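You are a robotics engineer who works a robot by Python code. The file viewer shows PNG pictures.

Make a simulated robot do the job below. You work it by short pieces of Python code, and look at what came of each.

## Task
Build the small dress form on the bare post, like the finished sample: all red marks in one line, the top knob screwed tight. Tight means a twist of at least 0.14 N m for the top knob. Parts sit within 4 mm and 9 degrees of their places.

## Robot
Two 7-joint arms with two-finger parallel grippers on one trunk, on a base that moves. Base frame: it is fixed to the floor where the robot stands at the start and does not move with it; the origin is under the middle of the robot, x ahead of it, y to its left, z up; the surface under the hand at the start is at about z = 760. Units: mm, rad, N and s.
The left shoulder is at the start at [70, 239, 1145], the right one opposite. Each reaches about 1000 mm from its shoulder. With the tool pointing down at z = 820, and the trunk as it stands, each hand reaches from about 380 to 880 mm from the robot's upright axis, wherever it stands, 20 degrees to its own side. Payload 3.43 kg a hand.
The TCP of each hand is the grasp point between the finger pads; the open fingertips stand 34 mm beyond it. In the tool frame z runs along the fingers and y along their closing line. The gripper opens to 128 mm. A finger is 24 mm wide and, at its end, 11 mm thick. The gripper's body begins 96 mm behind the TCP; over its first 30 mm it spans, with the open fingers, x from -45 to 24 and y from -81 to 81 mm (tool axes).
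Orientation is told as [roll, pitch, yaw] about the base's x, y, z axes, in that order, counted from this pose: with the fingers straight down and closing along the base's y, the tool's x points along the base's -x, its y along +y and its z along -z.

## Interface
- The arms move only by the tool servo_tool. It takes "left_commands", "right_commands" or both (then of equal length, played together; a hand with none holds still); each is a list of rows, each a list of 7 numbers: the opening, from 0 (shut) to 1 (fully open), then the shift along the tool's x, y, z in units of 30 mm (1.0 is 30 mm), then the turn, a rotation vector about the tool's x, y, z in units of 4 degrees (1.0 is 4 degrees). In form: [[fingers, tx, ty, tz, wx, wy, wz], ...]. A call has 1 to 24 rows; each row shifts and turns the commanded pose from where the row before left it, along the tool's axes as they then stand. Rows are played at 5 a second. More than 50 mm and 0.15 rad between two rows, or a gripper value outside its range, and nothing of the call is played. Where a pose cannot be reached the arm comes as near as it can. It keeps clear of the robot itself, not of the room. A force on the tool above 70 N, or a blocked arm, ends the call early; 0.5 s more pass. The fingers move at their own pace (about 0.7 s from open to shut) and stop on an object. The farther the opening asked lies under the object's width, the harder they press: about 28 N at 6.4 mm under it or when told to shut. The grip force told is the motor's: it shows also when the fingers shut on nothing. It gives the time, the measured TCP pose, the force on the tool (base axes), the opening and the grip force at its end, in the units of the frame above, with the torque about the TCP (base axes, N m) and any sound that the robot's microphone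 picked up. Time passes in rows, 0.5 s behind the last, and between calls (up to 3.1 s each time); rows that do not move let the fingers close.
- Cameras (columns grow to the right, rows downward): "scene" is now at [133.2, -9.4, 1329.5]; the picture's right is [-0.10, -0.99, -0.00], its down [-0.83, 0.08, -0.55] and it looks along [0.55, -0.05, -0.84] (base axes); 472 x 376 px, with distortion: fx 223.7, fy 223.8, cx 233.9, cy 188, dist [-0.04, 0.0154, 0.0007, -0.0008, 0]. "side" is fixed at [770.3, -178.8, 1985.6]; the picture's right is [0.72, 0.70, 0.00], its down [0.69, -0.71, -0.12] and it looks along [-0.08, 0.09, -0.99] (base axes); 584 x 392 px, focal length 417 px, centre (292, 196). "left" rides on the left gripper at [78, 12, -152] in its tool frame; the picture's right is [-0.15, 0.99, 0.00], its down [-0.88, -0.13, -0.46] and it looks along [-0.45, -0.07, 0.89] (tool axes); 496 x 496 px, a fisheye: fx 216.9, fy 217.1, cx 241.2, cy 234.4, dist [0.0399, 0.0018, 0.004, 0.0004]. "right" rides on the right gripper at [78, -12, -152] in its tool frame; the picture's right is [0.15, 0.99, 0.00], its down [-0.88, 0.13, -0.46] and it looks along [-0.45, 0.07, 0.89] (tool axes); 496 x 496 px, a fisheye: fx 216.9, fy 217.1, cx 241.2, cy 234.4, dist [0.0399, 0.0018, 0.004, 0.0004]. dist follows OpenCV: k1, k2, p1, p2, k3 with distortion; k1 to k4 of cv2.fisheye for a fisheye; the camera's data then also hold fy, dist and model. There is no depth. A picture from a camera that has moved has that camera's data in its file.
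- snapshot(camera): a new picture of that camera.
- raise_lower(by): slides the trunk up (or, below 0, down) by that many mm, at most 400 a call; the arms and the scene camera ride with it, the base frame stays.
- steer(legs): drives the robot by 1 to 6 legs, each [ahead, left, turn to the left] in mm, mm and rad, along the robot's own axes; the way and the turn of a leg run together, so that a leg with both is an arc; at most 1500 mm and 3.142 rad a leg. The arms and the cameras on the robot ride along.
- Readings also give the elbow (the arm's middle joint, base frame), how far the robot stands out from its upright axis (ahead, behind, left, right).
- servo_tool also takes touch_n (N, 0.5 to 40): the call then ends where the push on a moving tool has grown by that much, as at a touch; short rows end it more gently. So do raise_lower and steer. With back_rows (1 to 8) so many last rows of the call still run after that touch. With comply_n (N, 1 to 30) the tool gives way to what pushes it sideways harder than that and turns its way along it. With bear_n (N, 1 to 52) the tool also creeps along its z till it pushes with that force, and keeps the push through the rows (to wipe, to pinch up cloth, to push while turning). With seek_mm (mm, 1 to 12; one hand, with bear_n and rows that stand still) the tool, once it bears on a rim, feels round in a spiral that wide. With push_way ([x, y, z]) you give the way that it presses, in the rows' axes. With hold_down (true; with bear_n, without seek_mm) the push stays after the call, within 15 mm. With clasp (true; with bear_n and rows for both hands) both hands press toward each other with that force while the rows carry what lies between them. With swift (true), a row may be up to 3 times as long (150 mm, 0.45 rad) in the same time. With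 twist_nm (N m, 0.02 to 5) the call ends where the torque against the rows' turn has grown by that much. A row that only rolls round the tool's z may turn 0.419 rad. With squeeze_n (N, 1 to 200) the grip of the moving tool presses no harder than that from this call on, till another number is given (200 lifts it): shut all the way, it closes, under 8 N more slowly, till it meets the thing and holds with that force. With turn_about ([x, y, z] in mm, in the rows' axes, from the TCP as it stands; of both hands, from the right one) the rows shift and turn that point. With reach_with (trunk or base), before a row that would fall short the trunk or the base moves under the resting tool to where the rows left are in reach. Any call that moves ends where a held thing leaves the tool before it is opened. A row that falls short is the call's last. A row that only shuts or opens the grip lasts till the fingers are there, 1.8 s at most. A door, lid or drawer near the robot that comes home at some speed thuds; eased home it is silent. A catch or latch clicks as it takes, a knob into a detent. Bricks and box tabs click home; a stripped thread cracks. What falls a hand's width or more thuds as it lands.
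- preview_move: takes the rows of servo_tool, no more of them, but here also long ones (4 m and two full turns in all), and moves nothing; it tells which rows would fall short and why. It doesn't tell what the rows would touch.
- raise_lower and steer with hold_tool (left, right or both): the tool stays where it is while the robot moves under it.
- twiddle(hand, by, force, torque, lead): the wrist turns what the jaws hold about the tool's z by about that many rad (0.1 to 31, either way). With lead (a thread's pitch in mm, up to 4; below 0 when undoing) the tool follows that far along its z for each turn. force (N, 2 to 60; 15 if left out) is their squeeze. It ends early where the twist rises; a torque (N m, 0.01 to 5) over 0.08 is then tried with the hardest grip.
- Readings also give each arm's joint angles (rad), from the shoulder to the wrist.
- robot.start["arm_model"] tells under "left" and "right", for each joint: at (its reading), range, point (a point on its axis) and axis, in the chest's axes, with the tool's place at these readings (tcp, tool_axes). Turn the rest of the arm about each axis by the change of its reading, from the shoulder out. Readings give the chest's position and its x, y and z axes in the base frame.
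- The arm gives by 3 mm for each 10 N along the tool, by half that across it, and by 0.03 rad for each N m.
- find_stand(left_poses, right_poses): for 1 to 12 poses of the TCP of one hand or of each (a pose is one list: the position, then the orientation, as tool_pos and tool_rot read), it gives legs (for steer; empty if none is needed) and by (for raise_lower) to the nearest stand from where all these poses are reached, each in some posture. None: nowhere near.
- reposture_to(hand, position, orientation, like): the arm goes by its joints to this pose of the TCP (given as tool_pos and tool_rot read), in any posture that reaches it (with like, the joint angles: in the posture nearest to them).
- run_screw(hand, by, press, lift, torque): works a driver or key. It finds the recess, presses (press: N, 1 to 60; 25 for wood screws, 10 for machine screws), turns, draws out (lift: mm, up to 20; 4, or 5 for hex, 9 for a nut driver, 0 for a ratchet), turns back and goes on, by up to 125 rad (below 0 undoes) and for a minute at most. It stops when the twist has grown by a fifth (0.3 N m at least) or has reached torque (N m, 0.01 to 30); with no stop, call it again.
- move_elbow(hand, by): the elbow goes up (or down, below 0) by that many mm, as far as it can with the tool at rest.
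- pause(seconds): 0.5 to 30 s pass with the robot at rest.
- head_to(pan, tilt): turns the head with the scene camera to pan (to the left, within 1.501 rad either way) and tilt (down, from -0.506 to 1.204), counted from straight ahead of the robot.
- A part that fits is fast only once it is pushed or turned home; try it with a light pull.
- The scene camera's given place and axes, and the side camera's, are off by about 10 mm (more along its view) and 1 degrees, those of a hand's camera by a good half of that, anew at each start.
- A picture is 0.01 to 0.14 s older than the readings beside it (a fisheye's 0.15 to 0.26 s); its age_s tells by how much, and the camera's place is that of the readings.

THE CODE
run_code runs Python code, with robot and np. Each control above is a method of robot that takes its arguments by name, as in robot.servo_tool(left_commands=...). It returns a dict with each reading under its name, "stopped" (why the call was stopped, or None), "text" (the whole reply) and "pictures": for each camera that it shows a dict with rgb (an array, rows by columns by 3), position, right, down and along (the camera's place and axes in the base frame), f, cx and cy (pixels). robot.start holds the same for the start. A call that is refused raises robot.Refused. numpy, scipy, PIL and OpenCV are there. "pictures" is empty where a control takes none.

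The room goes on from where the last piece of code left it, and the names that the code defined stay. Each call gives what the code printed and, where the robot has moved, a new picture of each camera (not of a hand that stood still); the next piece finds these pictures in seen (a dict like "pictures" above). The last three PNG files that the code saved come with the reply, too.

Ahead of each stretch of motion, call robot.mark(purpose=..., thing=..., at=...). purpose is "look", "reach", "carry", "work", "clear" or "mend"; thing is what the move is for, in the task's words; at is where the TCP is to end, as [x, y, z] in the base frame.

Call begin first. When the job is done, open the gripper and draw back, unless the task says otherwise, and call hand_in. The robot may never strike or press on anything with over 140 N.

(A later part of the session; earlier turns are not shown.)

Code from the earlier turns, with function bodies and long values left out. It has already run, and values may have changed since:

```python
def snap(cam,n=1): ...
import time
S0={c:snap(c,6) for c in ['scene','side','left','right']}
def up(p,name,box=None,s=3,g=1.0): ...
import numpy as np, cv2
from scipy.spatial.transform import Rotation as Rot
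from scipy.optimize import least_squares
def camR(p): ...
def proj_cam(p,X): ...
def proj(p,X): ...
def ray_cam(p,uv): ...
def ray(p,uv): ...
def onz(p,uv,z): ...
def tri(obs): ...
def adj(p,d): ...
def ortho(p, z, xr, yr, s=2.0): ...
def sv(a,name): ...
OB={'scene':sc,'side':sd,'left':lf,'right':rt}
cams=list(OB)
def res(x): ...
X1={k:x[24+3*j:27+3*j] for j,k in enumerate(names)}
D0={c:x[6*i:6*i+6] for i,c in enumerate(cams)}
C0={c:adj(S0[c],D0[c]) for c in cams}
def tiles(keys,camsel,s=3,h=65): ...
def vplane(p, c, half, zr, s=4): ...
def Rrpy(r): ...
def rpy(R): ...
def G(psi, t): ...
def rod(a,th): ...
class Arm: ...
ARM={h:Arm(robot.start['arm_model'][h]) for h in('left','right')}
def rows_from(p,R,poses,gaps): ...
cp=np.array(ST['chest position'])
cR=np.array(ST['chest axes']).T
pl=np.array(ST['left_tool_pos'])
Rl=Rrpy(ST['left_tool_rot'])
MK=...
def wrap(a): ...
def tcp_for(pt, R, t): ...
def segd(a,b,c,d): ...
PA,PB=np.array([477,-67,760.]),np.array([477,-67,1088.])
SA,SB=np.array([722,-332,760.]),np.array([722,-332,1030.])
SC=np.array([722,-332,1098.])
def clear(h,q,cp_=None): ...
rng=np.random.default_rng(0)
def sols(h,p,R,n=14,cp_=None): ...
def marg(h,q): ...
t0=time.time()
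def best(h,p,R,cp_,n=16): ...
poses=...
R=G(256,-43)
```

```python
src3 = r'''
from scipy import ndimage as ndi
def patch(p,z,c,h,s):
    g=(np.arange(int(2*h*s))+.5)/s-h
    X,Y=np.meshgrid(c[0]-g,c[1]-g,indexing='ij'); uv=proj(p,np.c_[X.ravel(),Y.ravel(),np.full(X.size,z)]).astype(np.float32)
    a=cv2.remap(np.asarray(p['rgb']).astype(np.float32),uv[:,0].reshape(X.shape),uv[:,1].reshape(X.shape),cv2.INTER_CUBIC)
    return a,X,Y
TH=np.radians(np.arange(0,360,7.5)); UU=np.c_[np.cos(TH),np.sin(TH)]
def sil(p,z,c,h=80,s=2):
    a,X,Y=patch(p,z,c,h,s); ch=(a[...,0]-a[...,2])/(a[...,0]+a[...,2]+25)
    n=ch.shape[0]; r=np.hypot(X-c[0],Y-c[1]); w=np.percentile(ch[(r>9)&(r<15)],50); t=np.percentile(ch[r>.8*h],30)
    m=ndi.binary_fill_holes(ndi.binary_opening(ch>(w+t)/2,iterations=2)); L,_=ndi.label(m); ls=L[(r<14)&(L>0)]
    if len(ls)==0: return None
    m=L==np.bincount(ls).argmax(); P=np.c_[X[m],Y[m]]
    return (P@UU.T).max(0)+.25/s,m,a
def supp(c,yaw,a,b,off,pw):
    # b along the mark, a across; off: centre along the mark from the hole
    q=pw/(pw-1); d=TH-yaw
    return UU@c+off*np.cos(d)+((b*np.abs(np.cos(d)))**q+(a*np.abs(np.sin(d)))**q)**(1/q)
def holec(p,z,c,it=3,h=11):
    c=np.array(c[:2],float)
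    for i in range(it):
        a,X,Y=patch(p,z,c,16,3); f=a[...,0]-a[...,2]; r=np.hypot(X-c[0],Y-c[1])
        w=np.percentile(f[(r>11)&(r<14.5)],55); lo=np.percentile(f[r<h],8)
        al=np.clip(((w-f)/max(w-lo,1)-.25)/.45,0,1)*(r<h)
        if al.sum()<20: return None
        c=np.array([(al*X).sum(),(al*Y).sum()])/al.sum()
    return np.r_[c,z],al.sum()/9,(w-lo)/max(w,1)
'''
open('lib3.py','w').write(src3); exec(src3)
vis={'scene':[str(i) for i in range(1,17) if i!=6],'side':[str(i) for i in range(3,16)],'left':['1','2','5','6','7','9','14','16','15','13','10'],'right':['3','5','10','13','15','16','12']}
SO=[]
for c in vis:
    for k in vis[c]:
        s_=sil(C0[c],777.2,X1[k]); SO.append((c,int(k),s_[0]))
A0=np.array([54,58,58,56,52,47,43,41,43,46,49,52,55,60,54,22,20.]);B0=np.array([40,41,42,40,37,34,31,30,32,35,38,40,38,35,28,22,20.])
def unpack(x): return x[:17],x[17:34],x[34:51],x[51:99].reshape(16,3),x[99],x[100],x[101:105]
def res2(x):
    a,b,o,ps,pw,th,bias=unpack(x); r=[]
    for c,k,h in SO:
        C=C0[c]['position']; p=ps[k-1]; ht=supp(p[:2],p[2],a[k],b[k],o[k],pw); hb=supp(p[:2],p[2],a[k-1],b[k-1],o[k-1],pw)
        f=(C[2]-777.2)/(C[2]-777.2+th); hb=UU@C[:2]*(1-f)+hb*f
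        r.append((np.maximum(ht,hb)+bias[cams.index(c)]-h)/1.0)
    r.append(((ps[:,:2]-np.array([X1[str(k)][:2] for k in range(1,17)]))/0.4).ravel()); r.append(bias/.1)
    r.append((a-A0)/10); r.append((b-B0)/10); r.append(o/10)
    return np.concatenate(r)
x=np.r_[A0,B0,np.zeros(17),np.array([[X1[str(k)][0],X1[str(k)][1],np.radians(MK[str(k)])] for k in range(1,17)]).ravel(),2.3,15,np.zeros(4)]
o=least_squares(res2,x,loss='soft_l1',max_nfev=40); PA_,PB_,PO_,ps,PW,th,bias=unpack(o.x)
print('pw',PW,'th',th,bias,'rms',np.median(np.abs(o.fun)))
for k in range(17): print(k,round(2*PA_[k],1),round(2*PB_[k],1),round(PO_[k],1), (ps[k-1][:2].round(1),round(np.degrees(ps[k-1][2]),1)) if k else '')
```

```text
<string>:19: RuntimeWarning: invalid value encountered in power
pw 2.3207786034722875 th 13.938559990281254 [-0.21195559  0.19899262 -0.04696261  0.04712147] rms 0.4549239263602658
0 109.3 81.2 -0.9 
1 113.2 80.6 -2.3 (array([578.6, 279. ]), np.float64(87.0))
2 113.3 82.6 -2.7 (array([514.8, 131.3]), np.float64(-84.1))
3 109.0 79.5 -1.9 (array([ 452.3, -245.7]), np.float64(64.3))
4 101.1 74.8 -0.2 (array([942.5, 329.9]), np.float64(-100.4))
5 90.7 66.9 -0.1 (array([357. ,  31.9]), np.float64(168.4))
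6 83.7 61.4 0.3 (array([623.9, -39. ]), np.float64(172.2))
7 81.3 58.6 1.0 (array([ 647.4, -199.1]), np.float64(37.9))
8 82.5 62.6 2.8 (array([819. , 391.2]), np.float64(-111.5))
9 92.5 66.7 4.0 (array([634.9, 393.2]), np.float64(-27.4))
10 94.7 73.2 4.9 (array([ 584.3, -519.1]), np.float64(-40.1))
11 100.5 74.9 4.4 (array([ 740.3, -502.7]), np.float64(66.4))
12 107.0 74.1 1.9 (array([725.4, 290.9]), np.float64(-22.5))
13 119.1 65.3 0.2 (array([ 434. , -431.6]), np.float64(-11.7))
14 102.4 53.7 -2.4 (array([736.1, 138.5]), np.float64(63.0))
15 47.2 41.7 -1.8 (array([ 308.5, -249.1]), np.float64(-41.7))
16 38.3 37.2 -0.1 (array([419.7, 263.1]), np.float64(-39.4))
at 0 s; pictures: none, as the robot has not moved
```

```python
src4 = r'''
from scipy.interpolate import PchipInterpolator
def wrap(a): return (a+180)%360-180
LAST={k:v for k,v in robot.start.items() if k!='pictures'}
LOG=[]
def upd(r):
    for k,v in r.items():
        if k!='pictures': LAST[k]=v
    LOG.append({k:v for k,v in r.items() if k!='pictures'}); return r
def pose(h): return np.array(LAST[h+'_tool_pos'],float),Rrpy(LAST[h+'_tool_rot'])
def chest(): 
    R=np.array(LAST['chest axes'],float).T; u,_,vt=np.linalg.svd(R); return np.array(LAST['chest position'],float),u@vt
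def pt(R):
    psi=np.degrees(np.arctan2(R[1,1],R[0,1]))+90; hh=np.array([np.cos(np.radians(psi)),np.sin(np.radians(psi)),0])
    return psi,np.degrees(np.arctan2(-R[:,2]@hh,-R[2,2]))
def corner(t): return np.array([12*np.clip(t/5,-1,1),0,34.])
def T(c,psi,t): return np.array(c,float)-G(psi,t)@corner(t)     # TCP for the lowest fingertip corner at c
def hv(a): return np.array([np.cos(np.radians(a)),np.sin(np.radians(a)),0.])
UP=np.array([0,0,1.])
GAP={'left':128.,'right':128.}
CMD={'left':None,'right':None}
def start_pose(h): return CMD[h] if CMD[h] is not None else pose(h)
def path(h,wps,v=46,w=0.14,n=None,acc=2.0,dec=2.5,frm=None):
    # wps: (tcp, psi, tilt, gap); psi is taken by the short way from the waypoint before
    p0,Rs=frm if frm is not None else start_pose(h); psi,t=pt(Rs); dR=Rot.from_matrix(Rs@G(psi,t).T).as_rotvec()
    W=[np.r_[p0,psi,t,GAP[h]]]
    for p,ps_,t_,g in wps: W.append(np.r_[p,W[-1][3]+wrap(ps_-W[-1][3]),t_,g])
    W=np.array(W); d=np.diff(W,axis=0)
    cost=lambda d:np.maximum(np.linalg.norm(d[:,:3],axis=1)/v,np.radians(np.hypot(d[:,3],d[:,4]))/w)
    s=np.r_[0,np.cumsum(np.maximum(cost(d),1e-3))]; f=PchipInterpolator(s,W,axis=0)
    ss=np.linspace(0,s[-1],600); F=f(ss); c=np.r_[0,np.cumsum(np.maximum(cost(np.diff(F,axis=0)),1e-9))]; L=c[-1]
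    N=n or 1
    while True:
        k=np.arange(N)+.5; vel=np.minimum(1,np.minimum((k+.3)/acc,(N-k+.1)/dec))
        if n or vel.sum()>=L: break
        N+=1
    u=np.cumsum(vel)/vel.sum(); Q=f(np.interp(u*L,c,ss))
    poses=[(q[:3],Rot.from_rotvec(dR*(1-ui)).as_matrix()@G(q[3],q[4])) for q,ui in zip(Q,u)]
    return dict(h=h,poses=poses,gaps=list(Q[:,5]),rows=rows_from(p0,Rs,poses,Q[:,5]))
def boxpts(x,y,z,st=12):
    ax=[np.linspace(a,b,max(2,int(abs(b-a)/st)+2)) for a,b in(x,y,z)]; return np.array(np.meshgrid(*ax)).reshape(3,-1).T
def handpts(h,g):
    sy=1 if h=='left' else -1
    D={'fing':np.vstack([boxpts((-12,12),(s*g/2,s*(g/2+12)),(0,34)) for s in(1,-1)]+[boxpts((-12,12),(s*g/2,s*(g/2+20)),(-96,0)) for s in(1,-1)]),
       'body':np.vstack([boxpts((-24,24),(-81,81),(-115,-96)),boxpts((-27,27),(-66,66),(-165,-115)),boxpts((-45,-24),(-18,18),(-126,-96)),boxpts((-55,-24),(-18,18),(-160,-126)),boxpts((-42,42),(-42,42),(-236,-160))]),
       'cam':np.vstack([boxpts((62,104),(sy*12-17,sy*12+17),(-190,-145)),boxpts((30,70),(-10,20) if sy>0 else(-20,10),(-185,-160))])}
    return D
POST=np.array([476.8,-67.2]); STACK=[790.]; ONTABLE=set(['plate','collar','cap']+[str(i) for i in range(1,17)])
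def cyl(P,c,r,z1):
    dr=np.hypot(P[:,0]-c[0],P[:,1]-c[1])-r; dz=P[:,2]-z1
    return np.where((dr>0)&(dz>0),np.hypot(dr,dz),np.maximum(dr,dz))
def obst(P):
    return {'post':np.minimum(cyl(P,POST,7.5,1068),cyl(P,POST,3,1089)).min(),'stack':min(cyl(P,POST,58 if STACK[0]>812 else 17,STACK[0]).min(),cyl(P,POST,69,778).min()),
            'sample':np.minimum(cyl(P,(722,-332),62,1035),cyl(P,(722,-332),22,1100)).min(),'table':(P[:,2]-762).min()}
def linkpts(P):
    s=np.linspace(0,1,14)[:,None]; return [(P[1]+(P[3]-P[1])*s,60),(P[3]+(P[5]-P[3])*s,52)]
def check(pl_,q=None,prev=True,verbose=True):
    h=pl_['h']; A=ARM[h]; cp_,cR_=chest(); q=np.array(LAST[h+'_joint angles'] if q is None else q); best={}; emax=0; qs=[]
    oh='right' if h=='left' else 'left'; ot,oR,oP,_=ARM[oh].fk(LAST[oh+'_joint angles'],cp_,cR_)
    OP=np.vstack([x for x,r in linkpts(oP)]+[ot+np.outer(np.linspace(-236,20,10),oR[:,2])])
    for i,((p,R),g) in enumerate(zip(pl_['poses'],pl_['gaps'])):
        q,e=A.ik(p,R,q,cp_,cR_,it=25); emax=max(emax,e); qs.append(q); _,_,P,_=A.fk(q,cp_,cR_)
        items=[(k,p+v@R.T,0) for k,v in handpts(h,g).items()]+[('arm',x,r) for x,r in linkpts(P)]
        for k,X,r in items:
            o=obst(X); o['other']=np.linalg.norm(X[::3,None]-OP[None],axis=2).min()-75
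            for n_,d in o.items():
                if d-r<best.get((k,n_),(60,0))[0]: best[(k,n_)]=(round(d-r),i)
    if verbose: print(h,'rows',len(pl_['rows']),'ikerr',round(emax,4),'q',np.round(q,2).tolist(),'| close:',{a+'-'+b:v for (a,b),v in best.items()})
    if prev and len(pl_['rows'])<=24: print('  preview:',robot.preview_move(**{h+'_commands':pl_['rows']})['text'])
    return qs
def show(h):
    p,R=pose(h); psi,t=pt(R)
    print(h,'t',LAST['time_s'],'stop',LAST['stopped'],'tcp',p.round(1),'psi,t,roll',round(psi%360,2),round(t,2),round(np.degrees(R[2,1]),2),'corner',(p+R@corner(t)).round(1),'\n   F',LAST[h+'_ft_force'],'M',LAST[h+'_ft_torque'],'gap',LAST[h+'_finger_gap'],'grip',LAST[h+'_gripper_force'],'q',np.round(LAST[h+'_joint angles'],2).tolist(),'elbow',LAST[h+'_elbow'],'chest',LAST['chest position'])
    ex=[l for l in LAST['text'].split('\n') if not l.startswith(('time_s','left_','right_','trunk travel','robot x','stands out','chest','head pan'))]
    if ex: print('   text:',ex)
def go(*pls,**kw):
    args={}; N=max(len(p['rows']) for p in pls)
    for p in pls: args[p['h']+'_commands']=p['rows']+[[p['rows'][-1][0],0,0,0,0,0,0]]*(N-len(p['rows']))
    r=upd(robot.servo_tool(**args,**kw))
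    for p in pls:
        h=p['h']; GAP[h]=p['gaps'][-1]; pm,Rm=pose(h); pc,Rc=p['poses'][-1]
        show(h); print('   off aim',(pm-pc).round(1),np.degrees(Rot.from_matrix(Rm@Rc.T).as_rotvec()).round(2))
    return r
def hold(pl_,n,g=None):
    g=pl_['gaps'][-1] if g is None else g
    for i in range(n): pl_['rows'].append([g/128,0,0,0,0,0,0]); pl_['poses'].append(pl_['poses'][-1]); pl_['gaps'].append(g)
    return pl_
'''
open('lib4.py','w').write(src4); exec(src4)
c=np.r_[X1['collar'][:2],768]; psi,t=340,-43
pre=T(c,psi,t)-G(psi,t)[:,2]*35+UP*25
pl1=path('left',[(np.array([715,190,950.]),260,-22,100),(pre,psi,t,72)],w=0.145)
qs=check(pl1); print(np.round(qs,2))
```

```text
left rows 22 ikerr 0.0001 q [1.12, 0.8, -1.19, 1.59, -2.19, 0.93, 0.47] | close: {'fing-table': (57, 21)}
  preview: every row is in reach
[[ 1.65  0.4  -1.28  1.53 -1.49  1.9  -1.92]
 [ 1.63  0.4  -1.28  1.49 -1.49  1.9  -1.85]
 [ 1.61  0.41 -1.29  1.44 -1.48  1.89 -1.76]
 [ 1.59  0.42 -1.29  1.39 -1.47  1.88 -1.68]
 [ 1.57  0.44 -1.28  1.35 -1.46  1.86 -1.6 ]
 [ 1.55  0.45 -1.28  1.31 -1.45  1.84 -1.51]
 [ 1.53  0.47 -1.27  1.28 -1.44  1.8  -1.43]
 [ 1.5   0.49 -1.26  1.25 -1.44  1.76 -1.34]
 [ 1.48  0.52 -1.24  1.24 -1.43  1.72 -1.25]
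 [ 1.45  0.55 -1.23  1.24 -1.43  1.66 -1.15]
 [ 1.42  0.58 -1.21  1.24 -1.44  1.6  -1.05]
 [ 1.39  0.61 -1.2   1.26 -1.44  1.53 -0.95]
 [ 1.36  0.64 -1.19  1.29 -1.46  1.45 -0.84]
 [ 1.33  0.68 -1.18  1.32 -1.49  1.37 -0.72]
 [ 1.3   0.71 -1.17  1.36 -1.53  1.28 -0.59]
 [ 1.26  0.74 -1.17  1.4  -1.58  1.19 -0.45]
 [ 1.23  0.76 -1.17  1.45 -1.66  1.11 -0.3 ]
 [ 1.21  0.78 -1.18  1.49 -1.76  1.03 -0.12]
 [ 1.18  0.8  -1.19  1.53 -1.89  0.97  0.07]
 [ 1.15  0.8  -1.19  1.56 -2.04  0.94  0.28]
 [ 1.13  0.8  -1.19  1.58 -2.15  0.93  0.42]
 [ 1.12  0.8  -1.19  1.59 -2.19  0.93  0.47]]
at 0 s; pictures: scene, side
```

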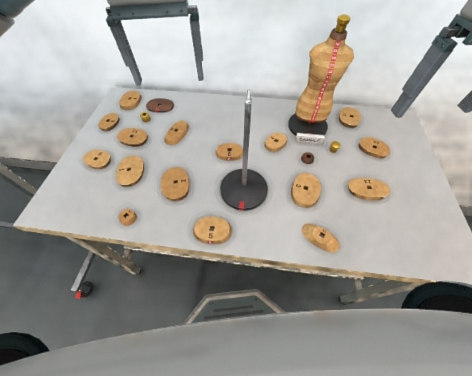

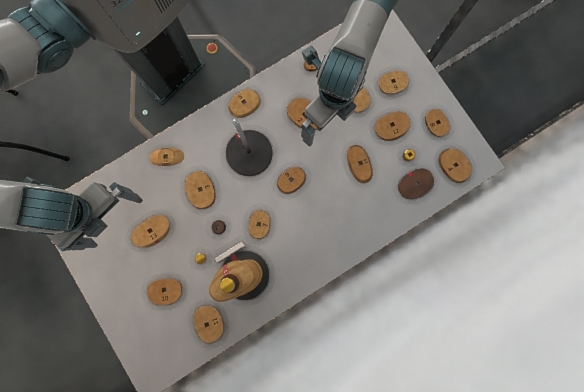

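```python
robot.mark(purpose='reach',thing='brass collar',at=[float(v) for v in T(c,psi,t)])
r=go(pl1)
PICS=[]
def look(cams_,n=4,tag=''):
    out={}
    for c_ in cams_:
        p=snap(c_,n); p['cam']=c_; p['tag']=tag; p['state']=dict(LAST); p['on']=set(ONTABLE); PICS.append(p); out[c_]=p
    return out
for c_ in cams:
    S0[c_].update(cam=c_,tag='start',state={k:v for k,v in robot.start.items() if k!='pictures'},on=set(ONTABLE)); PICS.append(S0[c_])
L=look(['left','scene','side'],tag='pre collar')
up(L['left'],'a.png',(60,20,440,330),4)
```

```text
left t 5.9 stop None tcp [785.9 270.8 852. ] psi,t,roll 339.97 -43.14 -0.0 corner [799.5 265.8 819. ] 
   F [-0.2, 1.0, 0.4] M [-0.02, 0.03, 0.02] gap 71.9 grip 0.1 q [1.3, 0.84, -1.48, 1.61, -2.16, 0.8, 0.6] elbow [371.7, 535.3, 1067.3] chest [3.5, -0.5, 1147.6]
   text: ["left joints allow a turn about the tool's z of: [4.363, -3.316]"]
   off aim [-2.8  1.1  0.4] [-0.05 -0.14 -0.03]
at 6 s; pictures: scene, left, side, a.png
```

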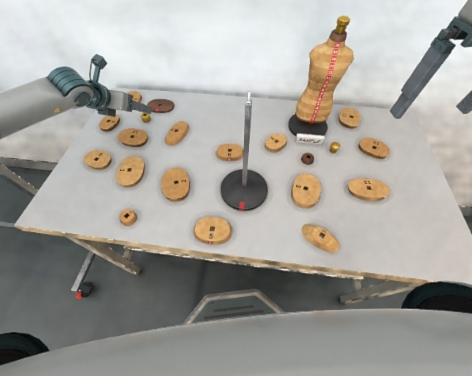

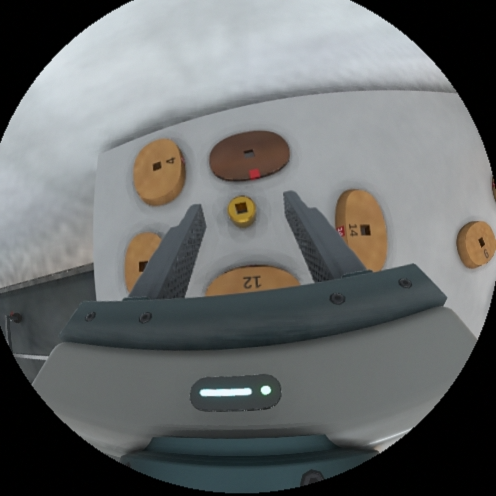

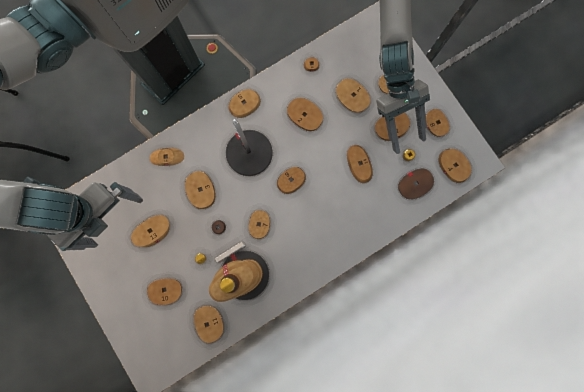

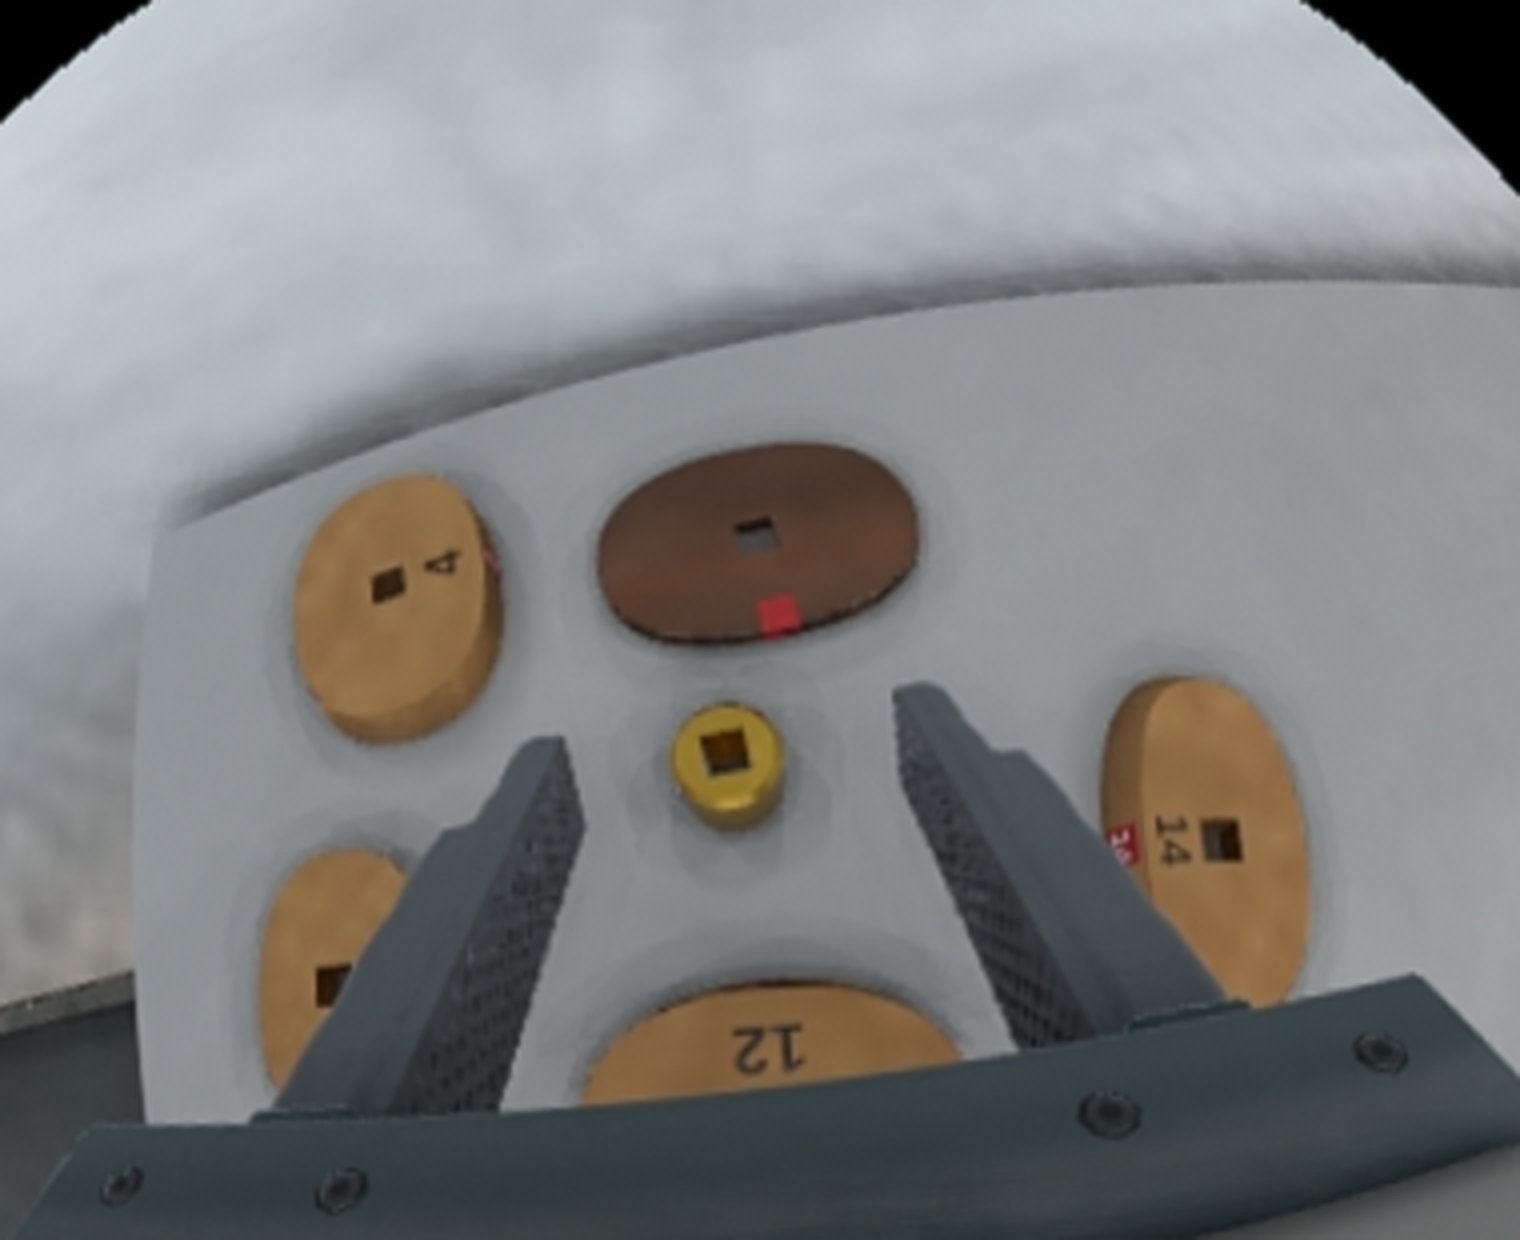

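```python
src5 = r'''
LM={k:X1[k].copy() for k in X1 if k not in('tip','foot')}
DC={c:D0[c].copy() for c in D0}
OBS=[]   # (picture index, name, uv, sigma)
TOBS=[]  # (picture index, hand, point in tool frame, uv, sigma)
def cal(p): return adj(p,DC[p['cam']])
def detect(i,verbose=False):
    p=PICS[i]; q=cal(p); H,Wd=p['rgb'].shape[:2]; got=[]
    for k in p['on']:
        if k=='cap' or any(o[0]==i and o[1]==k for o in OBS): continue
        X=LM[k]; uv=proj(q,X)[0]; v=X-q['position']; d=np.linalg.norm(v)
        if not(8<uv[0]<Wd-8 and 8<uv[1]<H-8) or v@q['along']/d<0.42 or -v[2]/d<0.35: continue
        if k in('plate','collar','16','15') and d/p['f']>2.2: continue
        r=holec(q,X[2],X)
        if r is None: continue
        c,ar,con=r
        a,XX,YY=patch(q,X[2],c,16,2); f=a[...,0]-a[...,2]; rr=np.hypot(XX-c[0],YY-c[1]); ring=f[(rr>12)&(rr<14)]
        if np.linalg.norm(c-X)>5 or not 110<ar<290 or con<.45 or np.percentile(ring,8)<.55*np.median(ring) or np.median(ring)<20: continue
        OBS.append((i,k,proj(q,c)[0],0.3)); got.append(k)
    if verbose: print(i,p['cam'],p['tag'],sorted(got))
def BA(verbose=True):
    global PN
    ks=list(LM); ids=sorted(set([o[0] for o in OBS]+[o[0] for o in TOBS])); nk=len(ks); n0=24+3*nk+1
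    byp={i:[o for o in OBS if o[0]==i] for i in ids}; byt={i:[o for o in TOBS if o[0]==i] for i in ids}
    wood=[ks.index(k) for k in ks if k.isdigit()]
    def res(x,sp=None):
        r=[]; Xs=x[24:24+3*nk].reshape(-1,3)
        for ci,c in enumerate(cams):
            s=1 if c in('scene','side') else .55; d=x[6*ci:6*ci+6]; r+=[d[:3]/(7*s),d[3:]/(.012*s)]
        r.append((Xs[wood,2]-x[n0-1])/.25); r.append(((Xs-np.array([X1[k] if k in X1 else LM[k] for k in ks]))/8).ravel())
        for j,i in enumerate(ids):
            p=PICS[i]; ci=cams.index(p['cam']); q=adj(p,x[6*ci:6*ci+6]); e=x[n0+6*j:n0+6*j+6]; q2=adj(q,e)
            s=.02 if p['cam']=='side' else 1
            r+=[e[:3]/(.7*s),e[3:]/(.002*s)]
            if byp[i]:
                r.append(((proj(q2,Xs[[ks.index(o[1]) for o in byp[i]]])-np.array([o[2] for o in byp[i]]))/np.array([o[3] for o in byp[i]])[:,None]).ravel())
            for _,h,Pt,uv,sg in byt[i]:
                st=p['state']; Pw=np.array(st[h+'_tool_pos'])+Rrpy(st[h+'_tool_rot'])@Pt; r.append((proj(q if h==p['cam'] else q2,Pw)[0]-uv)/sg)
        return np.concatenate(r)
    x=np.r_[np.concatenate([DC[c] for c in cams]),np.concatenate([LM[k] for k in ks]),777.,np.zeros(6*len(ids))]
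    sc_=np.r_[np.tile([1,1,1,.003,.003,.003],4),np.ones(3*nk+1),np.tile([1,1,1,.003,.003,.003],len(ids))]
    o=least_squares(lambda y:res(y*sc_),x/sc_,loss='soft_l1',f_scale=1.5,max_nfev=15,diff_step=None); x=o.x*sc_
    for ci,c in enumerate(cams): DC[c]=x[6*ci:6*ci+6]
    for j,k in enumerate(ks): LM[k]=x[24+3*j:27+3*j]
    PN={i:x[n0+6*j:n0+6*j+6] for j,i in enumerate(ids)}
    if verbose:
        print('cost',round(o.cost,1),'n',len(o.fun),'ztop',round(x[n0-1],2))
        for c in cams: print(c,DC[c][:3].round(1),np.degrees(DC[c][3:]).round(2))
        for i in ids[-6:]: print('  pic',i,PICS[i]['cam'],len(byp[i]),PN[i][:3].round(1),np.degrees(PN[i][3:]).round(2))
def cal2(p):
    i=[j for j,x in enumerate(PICS) if x is p][0]
    return adj(cal(p),PN[i]) if i in PN else cal(p)
'''
open('lib5.py','w').write(src5); exec(src5)
for i in range(len(PICS)): detect(i,True)
# close-ups of fingertips for the hand-camera fit
def crop(p,uv,h=14,s=14):
    u0,v0=int(round(uv[0]))-h,int(round(uv[1]))-h
    a=np.clip(255*(np.clip(p['rgb'],0,255)/255)**.7,0,255).astype(np.uint8)[max(v0,0):v0+2*h,max(u0,0):u0+2*h]
    a=cv2.resize(a,None,fx=s,fy=s,interpolation=cv2.INTER_CUBIC); b=np.zeros((2*h*s,2*h*s,3),np.uint8); b[:a.shape[0],:a.shape[1]]=a
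    return b,u0,v0
rows=[]
for i in(0,5,6):
    p=PICS[i]; h=p['cam']; st=p['state']; g=st[h+'_finger_gap']; row=[]
    for sy in(-1,1):
        pts=np.array([[12,sy*g/2,34],[-12,sy*g/2,34]]); uv=proj(cal(p),np.array(st[h+'_tool_pos'])+pts@Rrpy(st[h+'_tool_rot']).T)
        b,u0,v0=crop(p,uv.mean(0),20,12)
        for x_ in uv: cv2.circle(b,(int((x_[0]-u0+.5)*12),int((x_[1]-v0+.5)*12)),3,(255,0,0),-1)
        print(i,h,sy,u0,v0); row.append(b)
    rows.append(np.hstack(row))
sv(np.vstack(rows),'a.png')
```

```text
0 scene start ['5']
1 side start ['10', '11', '12', '13', '14', '3', '4', '5', '6', '7', '8', '9']
2 left start ['1', '14', '2', '3', '5', '6', '7', '9']
3 right start ['13', '3']
4 left pre collar []
5 scene pre collar ['2', '3', '5']
6 side pre collar ['1', '10', '11', '13', '14', '2', '3', '4', '5', '6', '7', '8']
Traceback (most recent call last):
  File "code13", line 65, in <module>
    p=PICS[i]; h=p['cam']; st=p['state']; g=st[h+'_finger_gap']; row=[]
                                            ~~^^^^^^^^^^^^^^^^^
KeyError: 'scene_finger_gap'
at 6 s; pictures: none, as the robot has not moved
```

```python
for i in(4,0,3):
    p=PICS[i]; q=cal(p)
    for k in (['4','14','collar','plate','6'] if i==4 else ['1','2','13','6','7','10','12'] if i==0 else ['10','11','15','5']):
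        r=holec(q,LM[k][2],LM[k]); 
        if r is None: print(i,k,None); continue
        c_,ar,con=r; a,XX,YY=patch(q,LM[k][2],c_,16,2); f=a[...,0]-a[...,2]; rr=np.hypot(XX-c_[0],YY-c_[1]); ring=f[(rr>12)&(rr<14)]
        print(i,k,(c_-LM[k]).round(1),round(ar),round(con,2),round(np.percentile(ring,8)),round(np.median(ring)))
rows=[]
for i in(2,3,4):
    p=PICS[i]; h=p['cam']; st=p['state']; g=st[h+'_finger_gap']; row=[]
    for sy in(-1,1):
        pts=np.array([[12,sy*g/2,34],[-12,sy*g/2,34]]); uv=proj(cal(p),np.array(st[h+'_tool_pos'])+pts@Rrpy(st[h+'_tool_rot']).T)
        b,u0,v0=crop(p,uv.mean(0),20,12)
        for x_ in uv: cv2.circle(b,(int((x_[0]-u0+.5)*12),int((x_[1]-v0+.5)*12)),3,(255,0,0),-1)
        print(i,h,sy,u0,v0); row.append(b)
    rows.append(np.hstack(row))
sv(np.vstack(rows),'a.png')
```

```text
4 4 [11.4  4.   0. ] 158 0.57 71 73
4 14 [6.7 3.3 0. ] 151 0.72 57 75
4 collar [1.3 2.4 0. ] 78 0.52 21 78
4 plate [8.9 3.2 0. ] 153 0.91 30 37
4 6 [5.8 1.1 0. ] 154 0.57 64 80
0 1 [-0.3 -1.   0. ] 177 0.36 94 97
0 2 [-1.8 -0.2  0. ] 169 0.43 96 99
0 13 [-0.7  0.   0. ] 167 0.34 98 104
0 6 [-2.4 -0.1  0. ] 223 0.38 79 95
0 7 [0.3 1.4 0. ] 207 0.29 90 100
0 10 [-0.6  0.1  0. ] 166 0.38 96 102
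0 12 [-1.8 -0.5  0. ] 195 0.26 89 94
3 10 [-0.7  0.1  0. ] 163 0.41 123 125
3 11 [ 0.1 -0.1  0. ] 184 0.31 118 120
3 15 [ 0.7 -0.4  0. ] 154 0.58 113 134
3 5 [-0.1  0.2  0. ] 169 0.36 121 130
2 left -1 159 202
2 left 1 294 183
3 right -1 149 191
3 right 1 278 209
4 left -1 187 199
4 left 1 264 188
at 6 s; pictures: a.png
```

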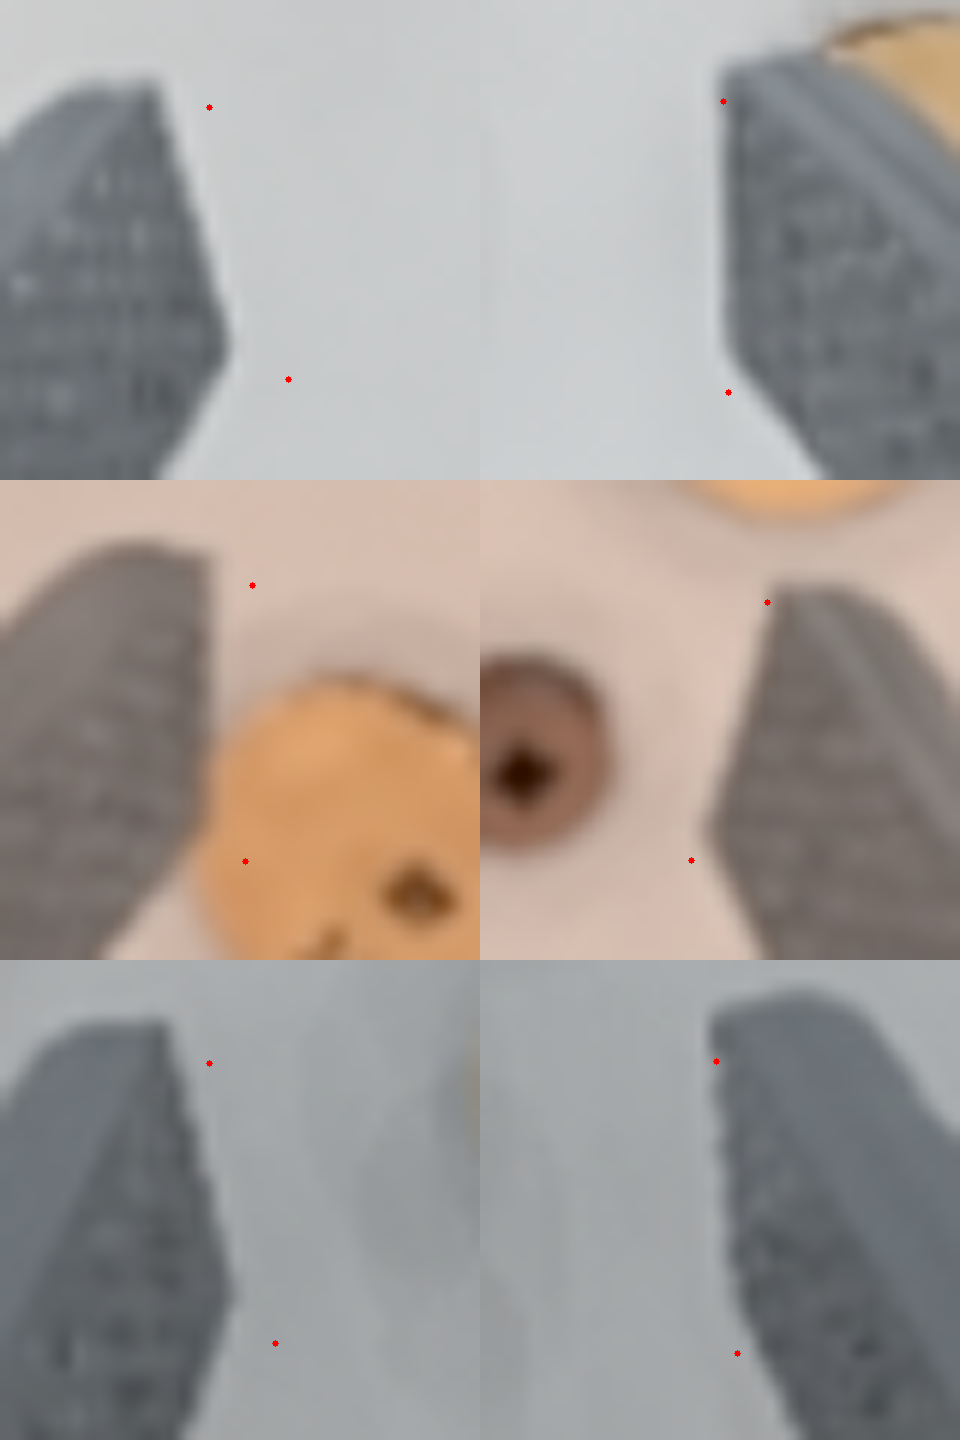

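```python
src6 = r'''
from scipy.special import ndtr
def fit_hole(q,X,yaw,thick=15,rad=12.0,size=13.0,free_yaw=False,free_size=False,Rw=None,dbg=False):
    # X: centre of the hole on the top face; Rw: axes of the part's frame if not level
    Rw=np.eye(3) if Rw is None else Rw; X=np.array(X,float); o=(np.array(q['position'])-X)@Rw
    uv0=proj(q,X)[0]; n=int(rad/np.linalg.norm(o)*q['f']*1.9)+3
    U,V=np.meshgrid(np.arange(int(uv0[0])-n,int(uv0[0])+n+2),np.arange(int(uv0[1])-n,int(uv0[1])+n+2)); uv=np.c_[U.ravel(),V.ravel()]
    H,W=q['rgb'].shape[:2]; uv=uv[(uv[:,0]>=0)&(uv[:,0]<W)&(uv[:,1]>=0)&(uv[:,1]<H)]
    def pl(uv,z):
        d=ray(q,uv)@Rw; return o[:2]+d[:,:2]*((z-o[2])/d[:,2])[:,None]
    Pt=pl(uv,0); m=np.linalg.norm(Pt,axis=1)<rad
    if m.sum()<14: return None
    uv=uv[m]; Pt=Pt[m]; Pb=pl(uv,-thick); J=np.array([pl(np.array([uv0+e]),0)[0]-pl(np.array([uv0]),0)[0] for e in np.eye(2)])
    Y=np.asarray(q['rgb'],float)[uv[:,1],uv[:,0]]@np.array([.3,.59,.11])
    def model(x):
        c=x[:2]; a=np.radians(x[3] if free_yaw else yaw); s=(x[4] if free_size else size)/2; E=np.array([[np.cos(a),np.sin(a)],[-np.sin(a),np.cos(a)]])
        sg=np.linalg.norm(J@E.T,axis=0)*abs(x[2]); u=(Pt-c)@E.T; sh=((Pb-Pt).mean(0))@E.T
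        top=(ndtr((s-u)/sg)-ndtr((-s-u)/sg)).prod(1); lo=np.maximum(-s,-s-sh); hi=np.minimum(s,s-sh)
        thru=np.clip(ndtr((hi-u)/sg)-ndtr((lo-u)/sg),0,1).prod(1) if (hi-lo>1).all() else 0*top
        A=np.c_[1-top,top,thru]; co=np.linalg.solve(A.T@A+np.diag([0,0,.02]),A.T@Y); return A@co,co
    f=lambda x:np.r_[(model(x)[0]-Y)/6,(x[2]-.55)/.3,(x[3]-yaw)/30,(x[4]-size)/3]
    r=least_squares(f,[0,0,.55,yaw,size],loss='soft_l1',x_scale=[1,1,.2,3,1]); x=r.x; M,co=model(x)
    return dict(X=X+Rw@np.r_[x[:2],0],yaw=x[3],size=x[4],sig=x[2],rel=np.sqrt(np.mean((M-Y)**2))/max(co[0]-co[1],1),co=co,n=len(Y))
def find_hole(q,X,yaw,it=2,**kw):
    r=dict(X=X,yaw=yaw)
    for i in range(it):
        r=fit_hole(q,r['X'],r['yaw'] if kw.get('free_yaw') else yaw,**kw)
        if r is None: return None
    return r
THK=lambda k:{'plate':6,'collar':24}.get(k,15)
def detect(i,verbose=False,tol=4):
    p=PICS[i]; q=cal(p); H,Wd=p['rgb'].shape[:2]; got=[]
    OBS[:]=[o for o in OBS if not(o[0]==i and o[1] in YAW)]
    for k in p['on']:
        if k not in YAW: continue
        X=LM[k]; uv=proj(q,X)[0]; v=X-q['position']; d=np.linalg.norm(v)
        if not(8<uv[0]<Wd-8 and 8<uv[1]<H-8) or v@q['along']/d<0.42 or -v[2]/d<0.35: continue
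        r=find_hole(q,X,YAW[k],thick=THK(k),rad=11.5)
        if r is None: continue
        a,XX,YY=patch(q,X[2],r['X'],14,2); f=a[...,0]-a[...,2]; rr=np.hypot(XX-r['X'][0],YY-r['X'][1]); ring=f[(rr>11)&(rr<13)]
        if np.linalg.norm(r['X']-X)>tol or r['rel']>.13 or r['co'][1]>.75*r['co'][0] or np.percentile(ring,8)<.5*np.median(ring) or np.median(ring)<20: continue
        OBS.append((i,k,proj(q,r['X'])[0],0.25)); got.append(k)
    if verbose: print(i,p['cam'],p['tag'],sorted(got))
'''
open('lib6.py','w').write(src6); exec(src6)
YAW={str(k):float(np.degrees(ps[k-1][2])) for k in range(1,17)}; YAW['plate']=166.; YAW['collar']=-20.
OBS.clear(); TOBS.clear()
for i,c_ in enumerate(['scene','side','left','right']):
    for k,uv in OB[c_].items():
        if k in LM: OBS.append((i,k,np.array(uv),.4))
for k,(u,v) in {'4':(388,585),'plate':(757,534),'collar':(725,750),'14':(1221,840)}.items(): OBS.append((4,k,np.array([60+u/4-.5,20+v/4-.5]),.4))
clk={(2,-1):(159,202,(158,80),(233,352)),(2,1):(294,183,(722-480,70),(728-480,352)),(3,-1):(149,191,(214,553-480),(207,825-480)),(3,1):(278,209,(772-480,585-480),(703-480,830-480)),(4,-1):(187,199,(167,1020-960),(236,1298-960)),(4,1):(264,188,(708-480,1015-960),(735-480,1295-960))}
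for (i,sy),(u0,v0,a,b) in clk.items():
    h=PICS[i]['cam']; g=PICS[i]['state'][h+'_finger_gap']
    for xx,(u,v) in((12,a),(-12,b)): TOBS.append((i,h,np.array([xx,sy*g/2,34.]),np.array([u0+u/12-.5,v0+v/12-.5]),.8))
BA()
for i in range(len(PICS)): detect(i,True)
BA()
for k in LM: print(k,LM[k].round(1),end='; ')
print()
for i,h,Pt,uv,sg in TOBS:
    st=PICS[i]['state']; print(i,Pt,(proj(cal(PICS[i]),np.array(st[h+'_tool_pos'])+Rrpy(st[h+'_tool_rot'])@Pt)[0]-uv).round(1))
for k in['collar','plate','4','14']:
    r=find_hole(cal(PICS[4]),LM[k],YAW[k],thick=THK(k),rad=11.5,free_yaw=True,free_size=True); print(k,r)
```

```text
cost 31.9 n 283 ztop 773.85
scene [-4.1  8.8  6.7] [-0.61 -0.22  0.47]
side [0.5 0.1 0.4] [ 0.27 -0.02  0.15]
left [-1.4  6.4  9.5] [-0.55  0.03  0.11]
right [4.9 1.3 1.3] [ 0.27  0.52 -0.44]
  pic 0 scene 19 [-0.   0.1  0.1] [-0.01 -0.01  0.01]
  pic 1 side 16 [0. 0. 0.] [ 0. -0.  0.]
  pic 2 left 15 [-0.  -0.  -0.4] [ 0.   -0.03  0.03]
  pic 3 right 12 [ 0.1  0.1 -0.1] [ 0.02  0.03 -0.02]
  pic 4 left 4 [ 0.6  0.1 -0.1] [-0.02  0.07 -0.01]
0 scene start ['1', '10', '11', '12', '13', '14', '15', '16', '2', '3', '4', '5', '6', '7', '8', '9', 'collar', 'plate']
1 side start ['10', '11', '12', '13', '14', '15', '3', '4', '5', '6', '8', '9', 'collar', 'plate']
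2 left start ['1', '10', '13', '14', '15', '16', '2', '3', '5', '6', '7', '9', 'collar', 'plate']
3 right start ['10', '11', '12', '14', '15', '16', '2', '3', '5', '6']
4 left pre collar ['14', '4', '6', 'collar', 'plate']
5 scene pre collar ['1', '10', '11', '12', '13', '14', '15', '16', '2', '3', '5', '6', '7', '8', '9', 'plate']
6 side pre collar ['1', '10', '11', '13', '14', '15', '16', '2', '3', '4', '5', '6', '8', 'collar', 'plate']
cost 29.2 n 355 ztop 773.66
scene [-3.6  6.7  6. ] [-0.77 -0.24  0.41]
side [ 1.8  0.5 -1.2] [ 0.28 -0.08  0.1 ]
left [-1.   6.4  9.8] [-0.51 -0.04  0.06]
right [5.4 1.4 0.9] [ 0.28  0.41 -0.53]
  pic 1 side 15 [-0. -0. -0.] [ 0. -0. -0.]
  pic 2 left 15 [ 0.  -0.1 -0.5] [ 0.01 -0.01  0.03]
  pic 3 right 11 [ 0.2  0.2 -0.3] [ 0.01  0.04 -0.03]
  pic 4 left 5 [0.8 0.  0.1] [-0.01  0.08 -0.02]
  pic 5 scene 16 [-0.1 -0.  -0.1] [-0.01 -0.    0.01]
  pic 6 side 15 [0. 0. 0.] [-0.  0.  0.]
4 [947.6 332.4 773.6]; plate [901.8 212.6 765.3]; collar [828.5 258.4 783.4]; 8 [823.6 393.8 773.6]; 12 [729.9 293.1 773.7]; 14 [741.1 140.8 773.7]; 9 [640.3 395.8 773.7]; 1 [583.2 280.7 773.7]; 2 [518.8 133.3 773.7]; 16 [423.4 264.7 773.6]; 5 [361.   33.5 773.7]; 6 [627.9 -37.2 773.7]; 7 [ 651.7 -197.6  773.7]; cap [ 572.6 -286.4  773.7]; 3 [ 456.3 -244.   773.7]; 15 [ 312.6 -247.   773.6]; 13 [ 438.  -430.7  773.7]; 10 [ 589.5 -518.5  773.6]; 11 [ 745.5 -501.3  773.6]; 
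2 [ 12.  -63.9  34. ] [ 0.3 -0.9]
2 [-12.  -63.9  34. ] [ 0.9 -0.3]
2 [12.  63.9 34. ] [-0.4 -1.3]
2 [-12.   63.9  34. ] [-0.3  0.2]
3 [ 12.  -63.9  34. ] [ 0.4 -0.4]
3 [-12.  -63.9  34. ] [0.4 0.6]
3 [12.  63.9 34. ] [-0.1 -1.1]
3 [-12.   63.9  34. ] [-0.9  0.6]
4 [ 12.   -35.95  34.  ] [0.1 0.2]
4 [-12.   -35.95  34.  ] [0.1 1.1]
4 [12.   35.95 34.  ] [-0.7 -0. ]
4 [-12.    35.95  34.  ] [-1.   1.9]
collar {'X': array([829.14353849, 259.22110812, 783.38046334]), 'yaw': np.float64(-14.76438392720014), 'size': np.float64(12.27414395194863), 'sig': np.float64(0.6611284959178142), 'rel': np.float64(0.05785565076754492), 'co': array([121.58989121,  39.93758383,  -9.45867213]), 'n': 311}
plate {'X': array([902.78935888, 213.58529798, 765.28286803]), 'yaw': np.float64(164.8395125002071), 'size': np.float64(12.575377749167435), 'sig': np.float64(0.7535202470401455), 'rel': np.float64(0.049948121045140174), 'co': array([69.01815154, 17.21986682, 51.87807662]), 'n': 184}
4 {'X': array([948.57486653, 333.56514369, 773.64576757]), 'yaw': np.float64(-100.91702421178029), 'size': np.float64(12.471908860369536), 'sig': np.float64(0.5931085592990881), 'rel': np.float64(0.04270436818199307), 'co': array([117.63777559,  35.93893791,   0.        ]), 'n': 147}
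14 {'X': array([741.64545281, 141.84855861, 773.67778321]), 'yaw': np.float64(61.890053059427714), 'size': np.float64(12.638926327926859), 'sig': np.float64(0.656199359746543), 'rel': np.float64(0.05831639975271402), 'co': array([117.3761976 ,  29.16906756,  22.52203998]), 'n': 257}
at 6 s; pictures: none, as the robot has not moved
```

```python
t=-43; psi=345.2; cg=np.array([829.1,259.2,766.])
pg=path('left',[(T(cg,psi,t),psi,t,60)],v=20); hold(pg,3,24)
check(pg,prev=False)
robot.mark(purpose='reach',thing='brass collar',at=[float(v) for v in T(cg,psi,t)])
r=go(pg)
L=look(['left'],tag='grip collar'); up(L['left'],'a.png',(140,130,340,300),6)
LM['tip']=np.array([481,-65,1085.]); 
for i,c_ in((0,'scene'),(1,'side'),(3,'right')): OBS.append((i,'tip',np.array(OB[c_]['tip']),.5))
X1['tip']=LM['tip'].copy()
detect(len(PICS)-1,True); BA(); print(LM['tip'])
```

```text
left rows 8 ikerr 0.0 q [1.23, 0.73, -1.48, 1.45, -2.27, 0.77, 0.7] | close: {'fing-table': (4, 4)}
left t 8.0 stop None tcp [816.3 262.7 799.3] psi,t,roll 345.19 -42.8 -0.13 corner [830.1 259.1 766.2] 
   F [-0.5, -0.9, -0.8] M [-0.02, 0.02, 0.0] gap 23.8 grip 0.1 q [1.22, 0.73, -1.46, 1.46, -2.28, 0.78, 0.7] elbow [391.8, 502.5, 1037.2] chest [3.8, -0.7, 1147.6]
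   text: ["left joints allow a turn about the tool's z of: [4.712, -3.316]"]
   off aim [ 1.1 -0.2  0.2] [ 0.17  0.16 -0.01]
7 left grip collar ['4', '8', 'plate']
cost 30.0 n 376 ztop 773.54
scene [-3.6  7.1  5.9] [-0.74 -0.25  0.39]
side [ 1.5  1.1 -1.6] [ 0.3  -0.05  0.09]
left [-1.   6.4  9.8] [-0.52 -0.03  0.07]
right [5.4 1.5 0.8] [ 0.29  0.41 -0.54]
  pic 2 left 15 [ 0.1 -0.1 -0.6] [ 0.01 -0.01  0.02]
  pic 3 right 12 [ 0.2  0.3 -0.3] [ 0.01  0.04 -0.03]
  pic 4 left 5 [0.5 0.1 0. ] [-0.01  0.05 -0.03]
  pic 5 scene 16 [-0.1 -0.  -0.1] [-0.01 -0.    0.01]
  pic 6 side 15 [0. 0. 0.] [-0. -0.  0.]
  pic 7 left 3 [0.4 0.  0.1] [-0.01  0.05  0.03]
[ 480.30205985  -65.40596241 1084.44749387]
at 8 s; pictures: scene, left, side, a.png
```

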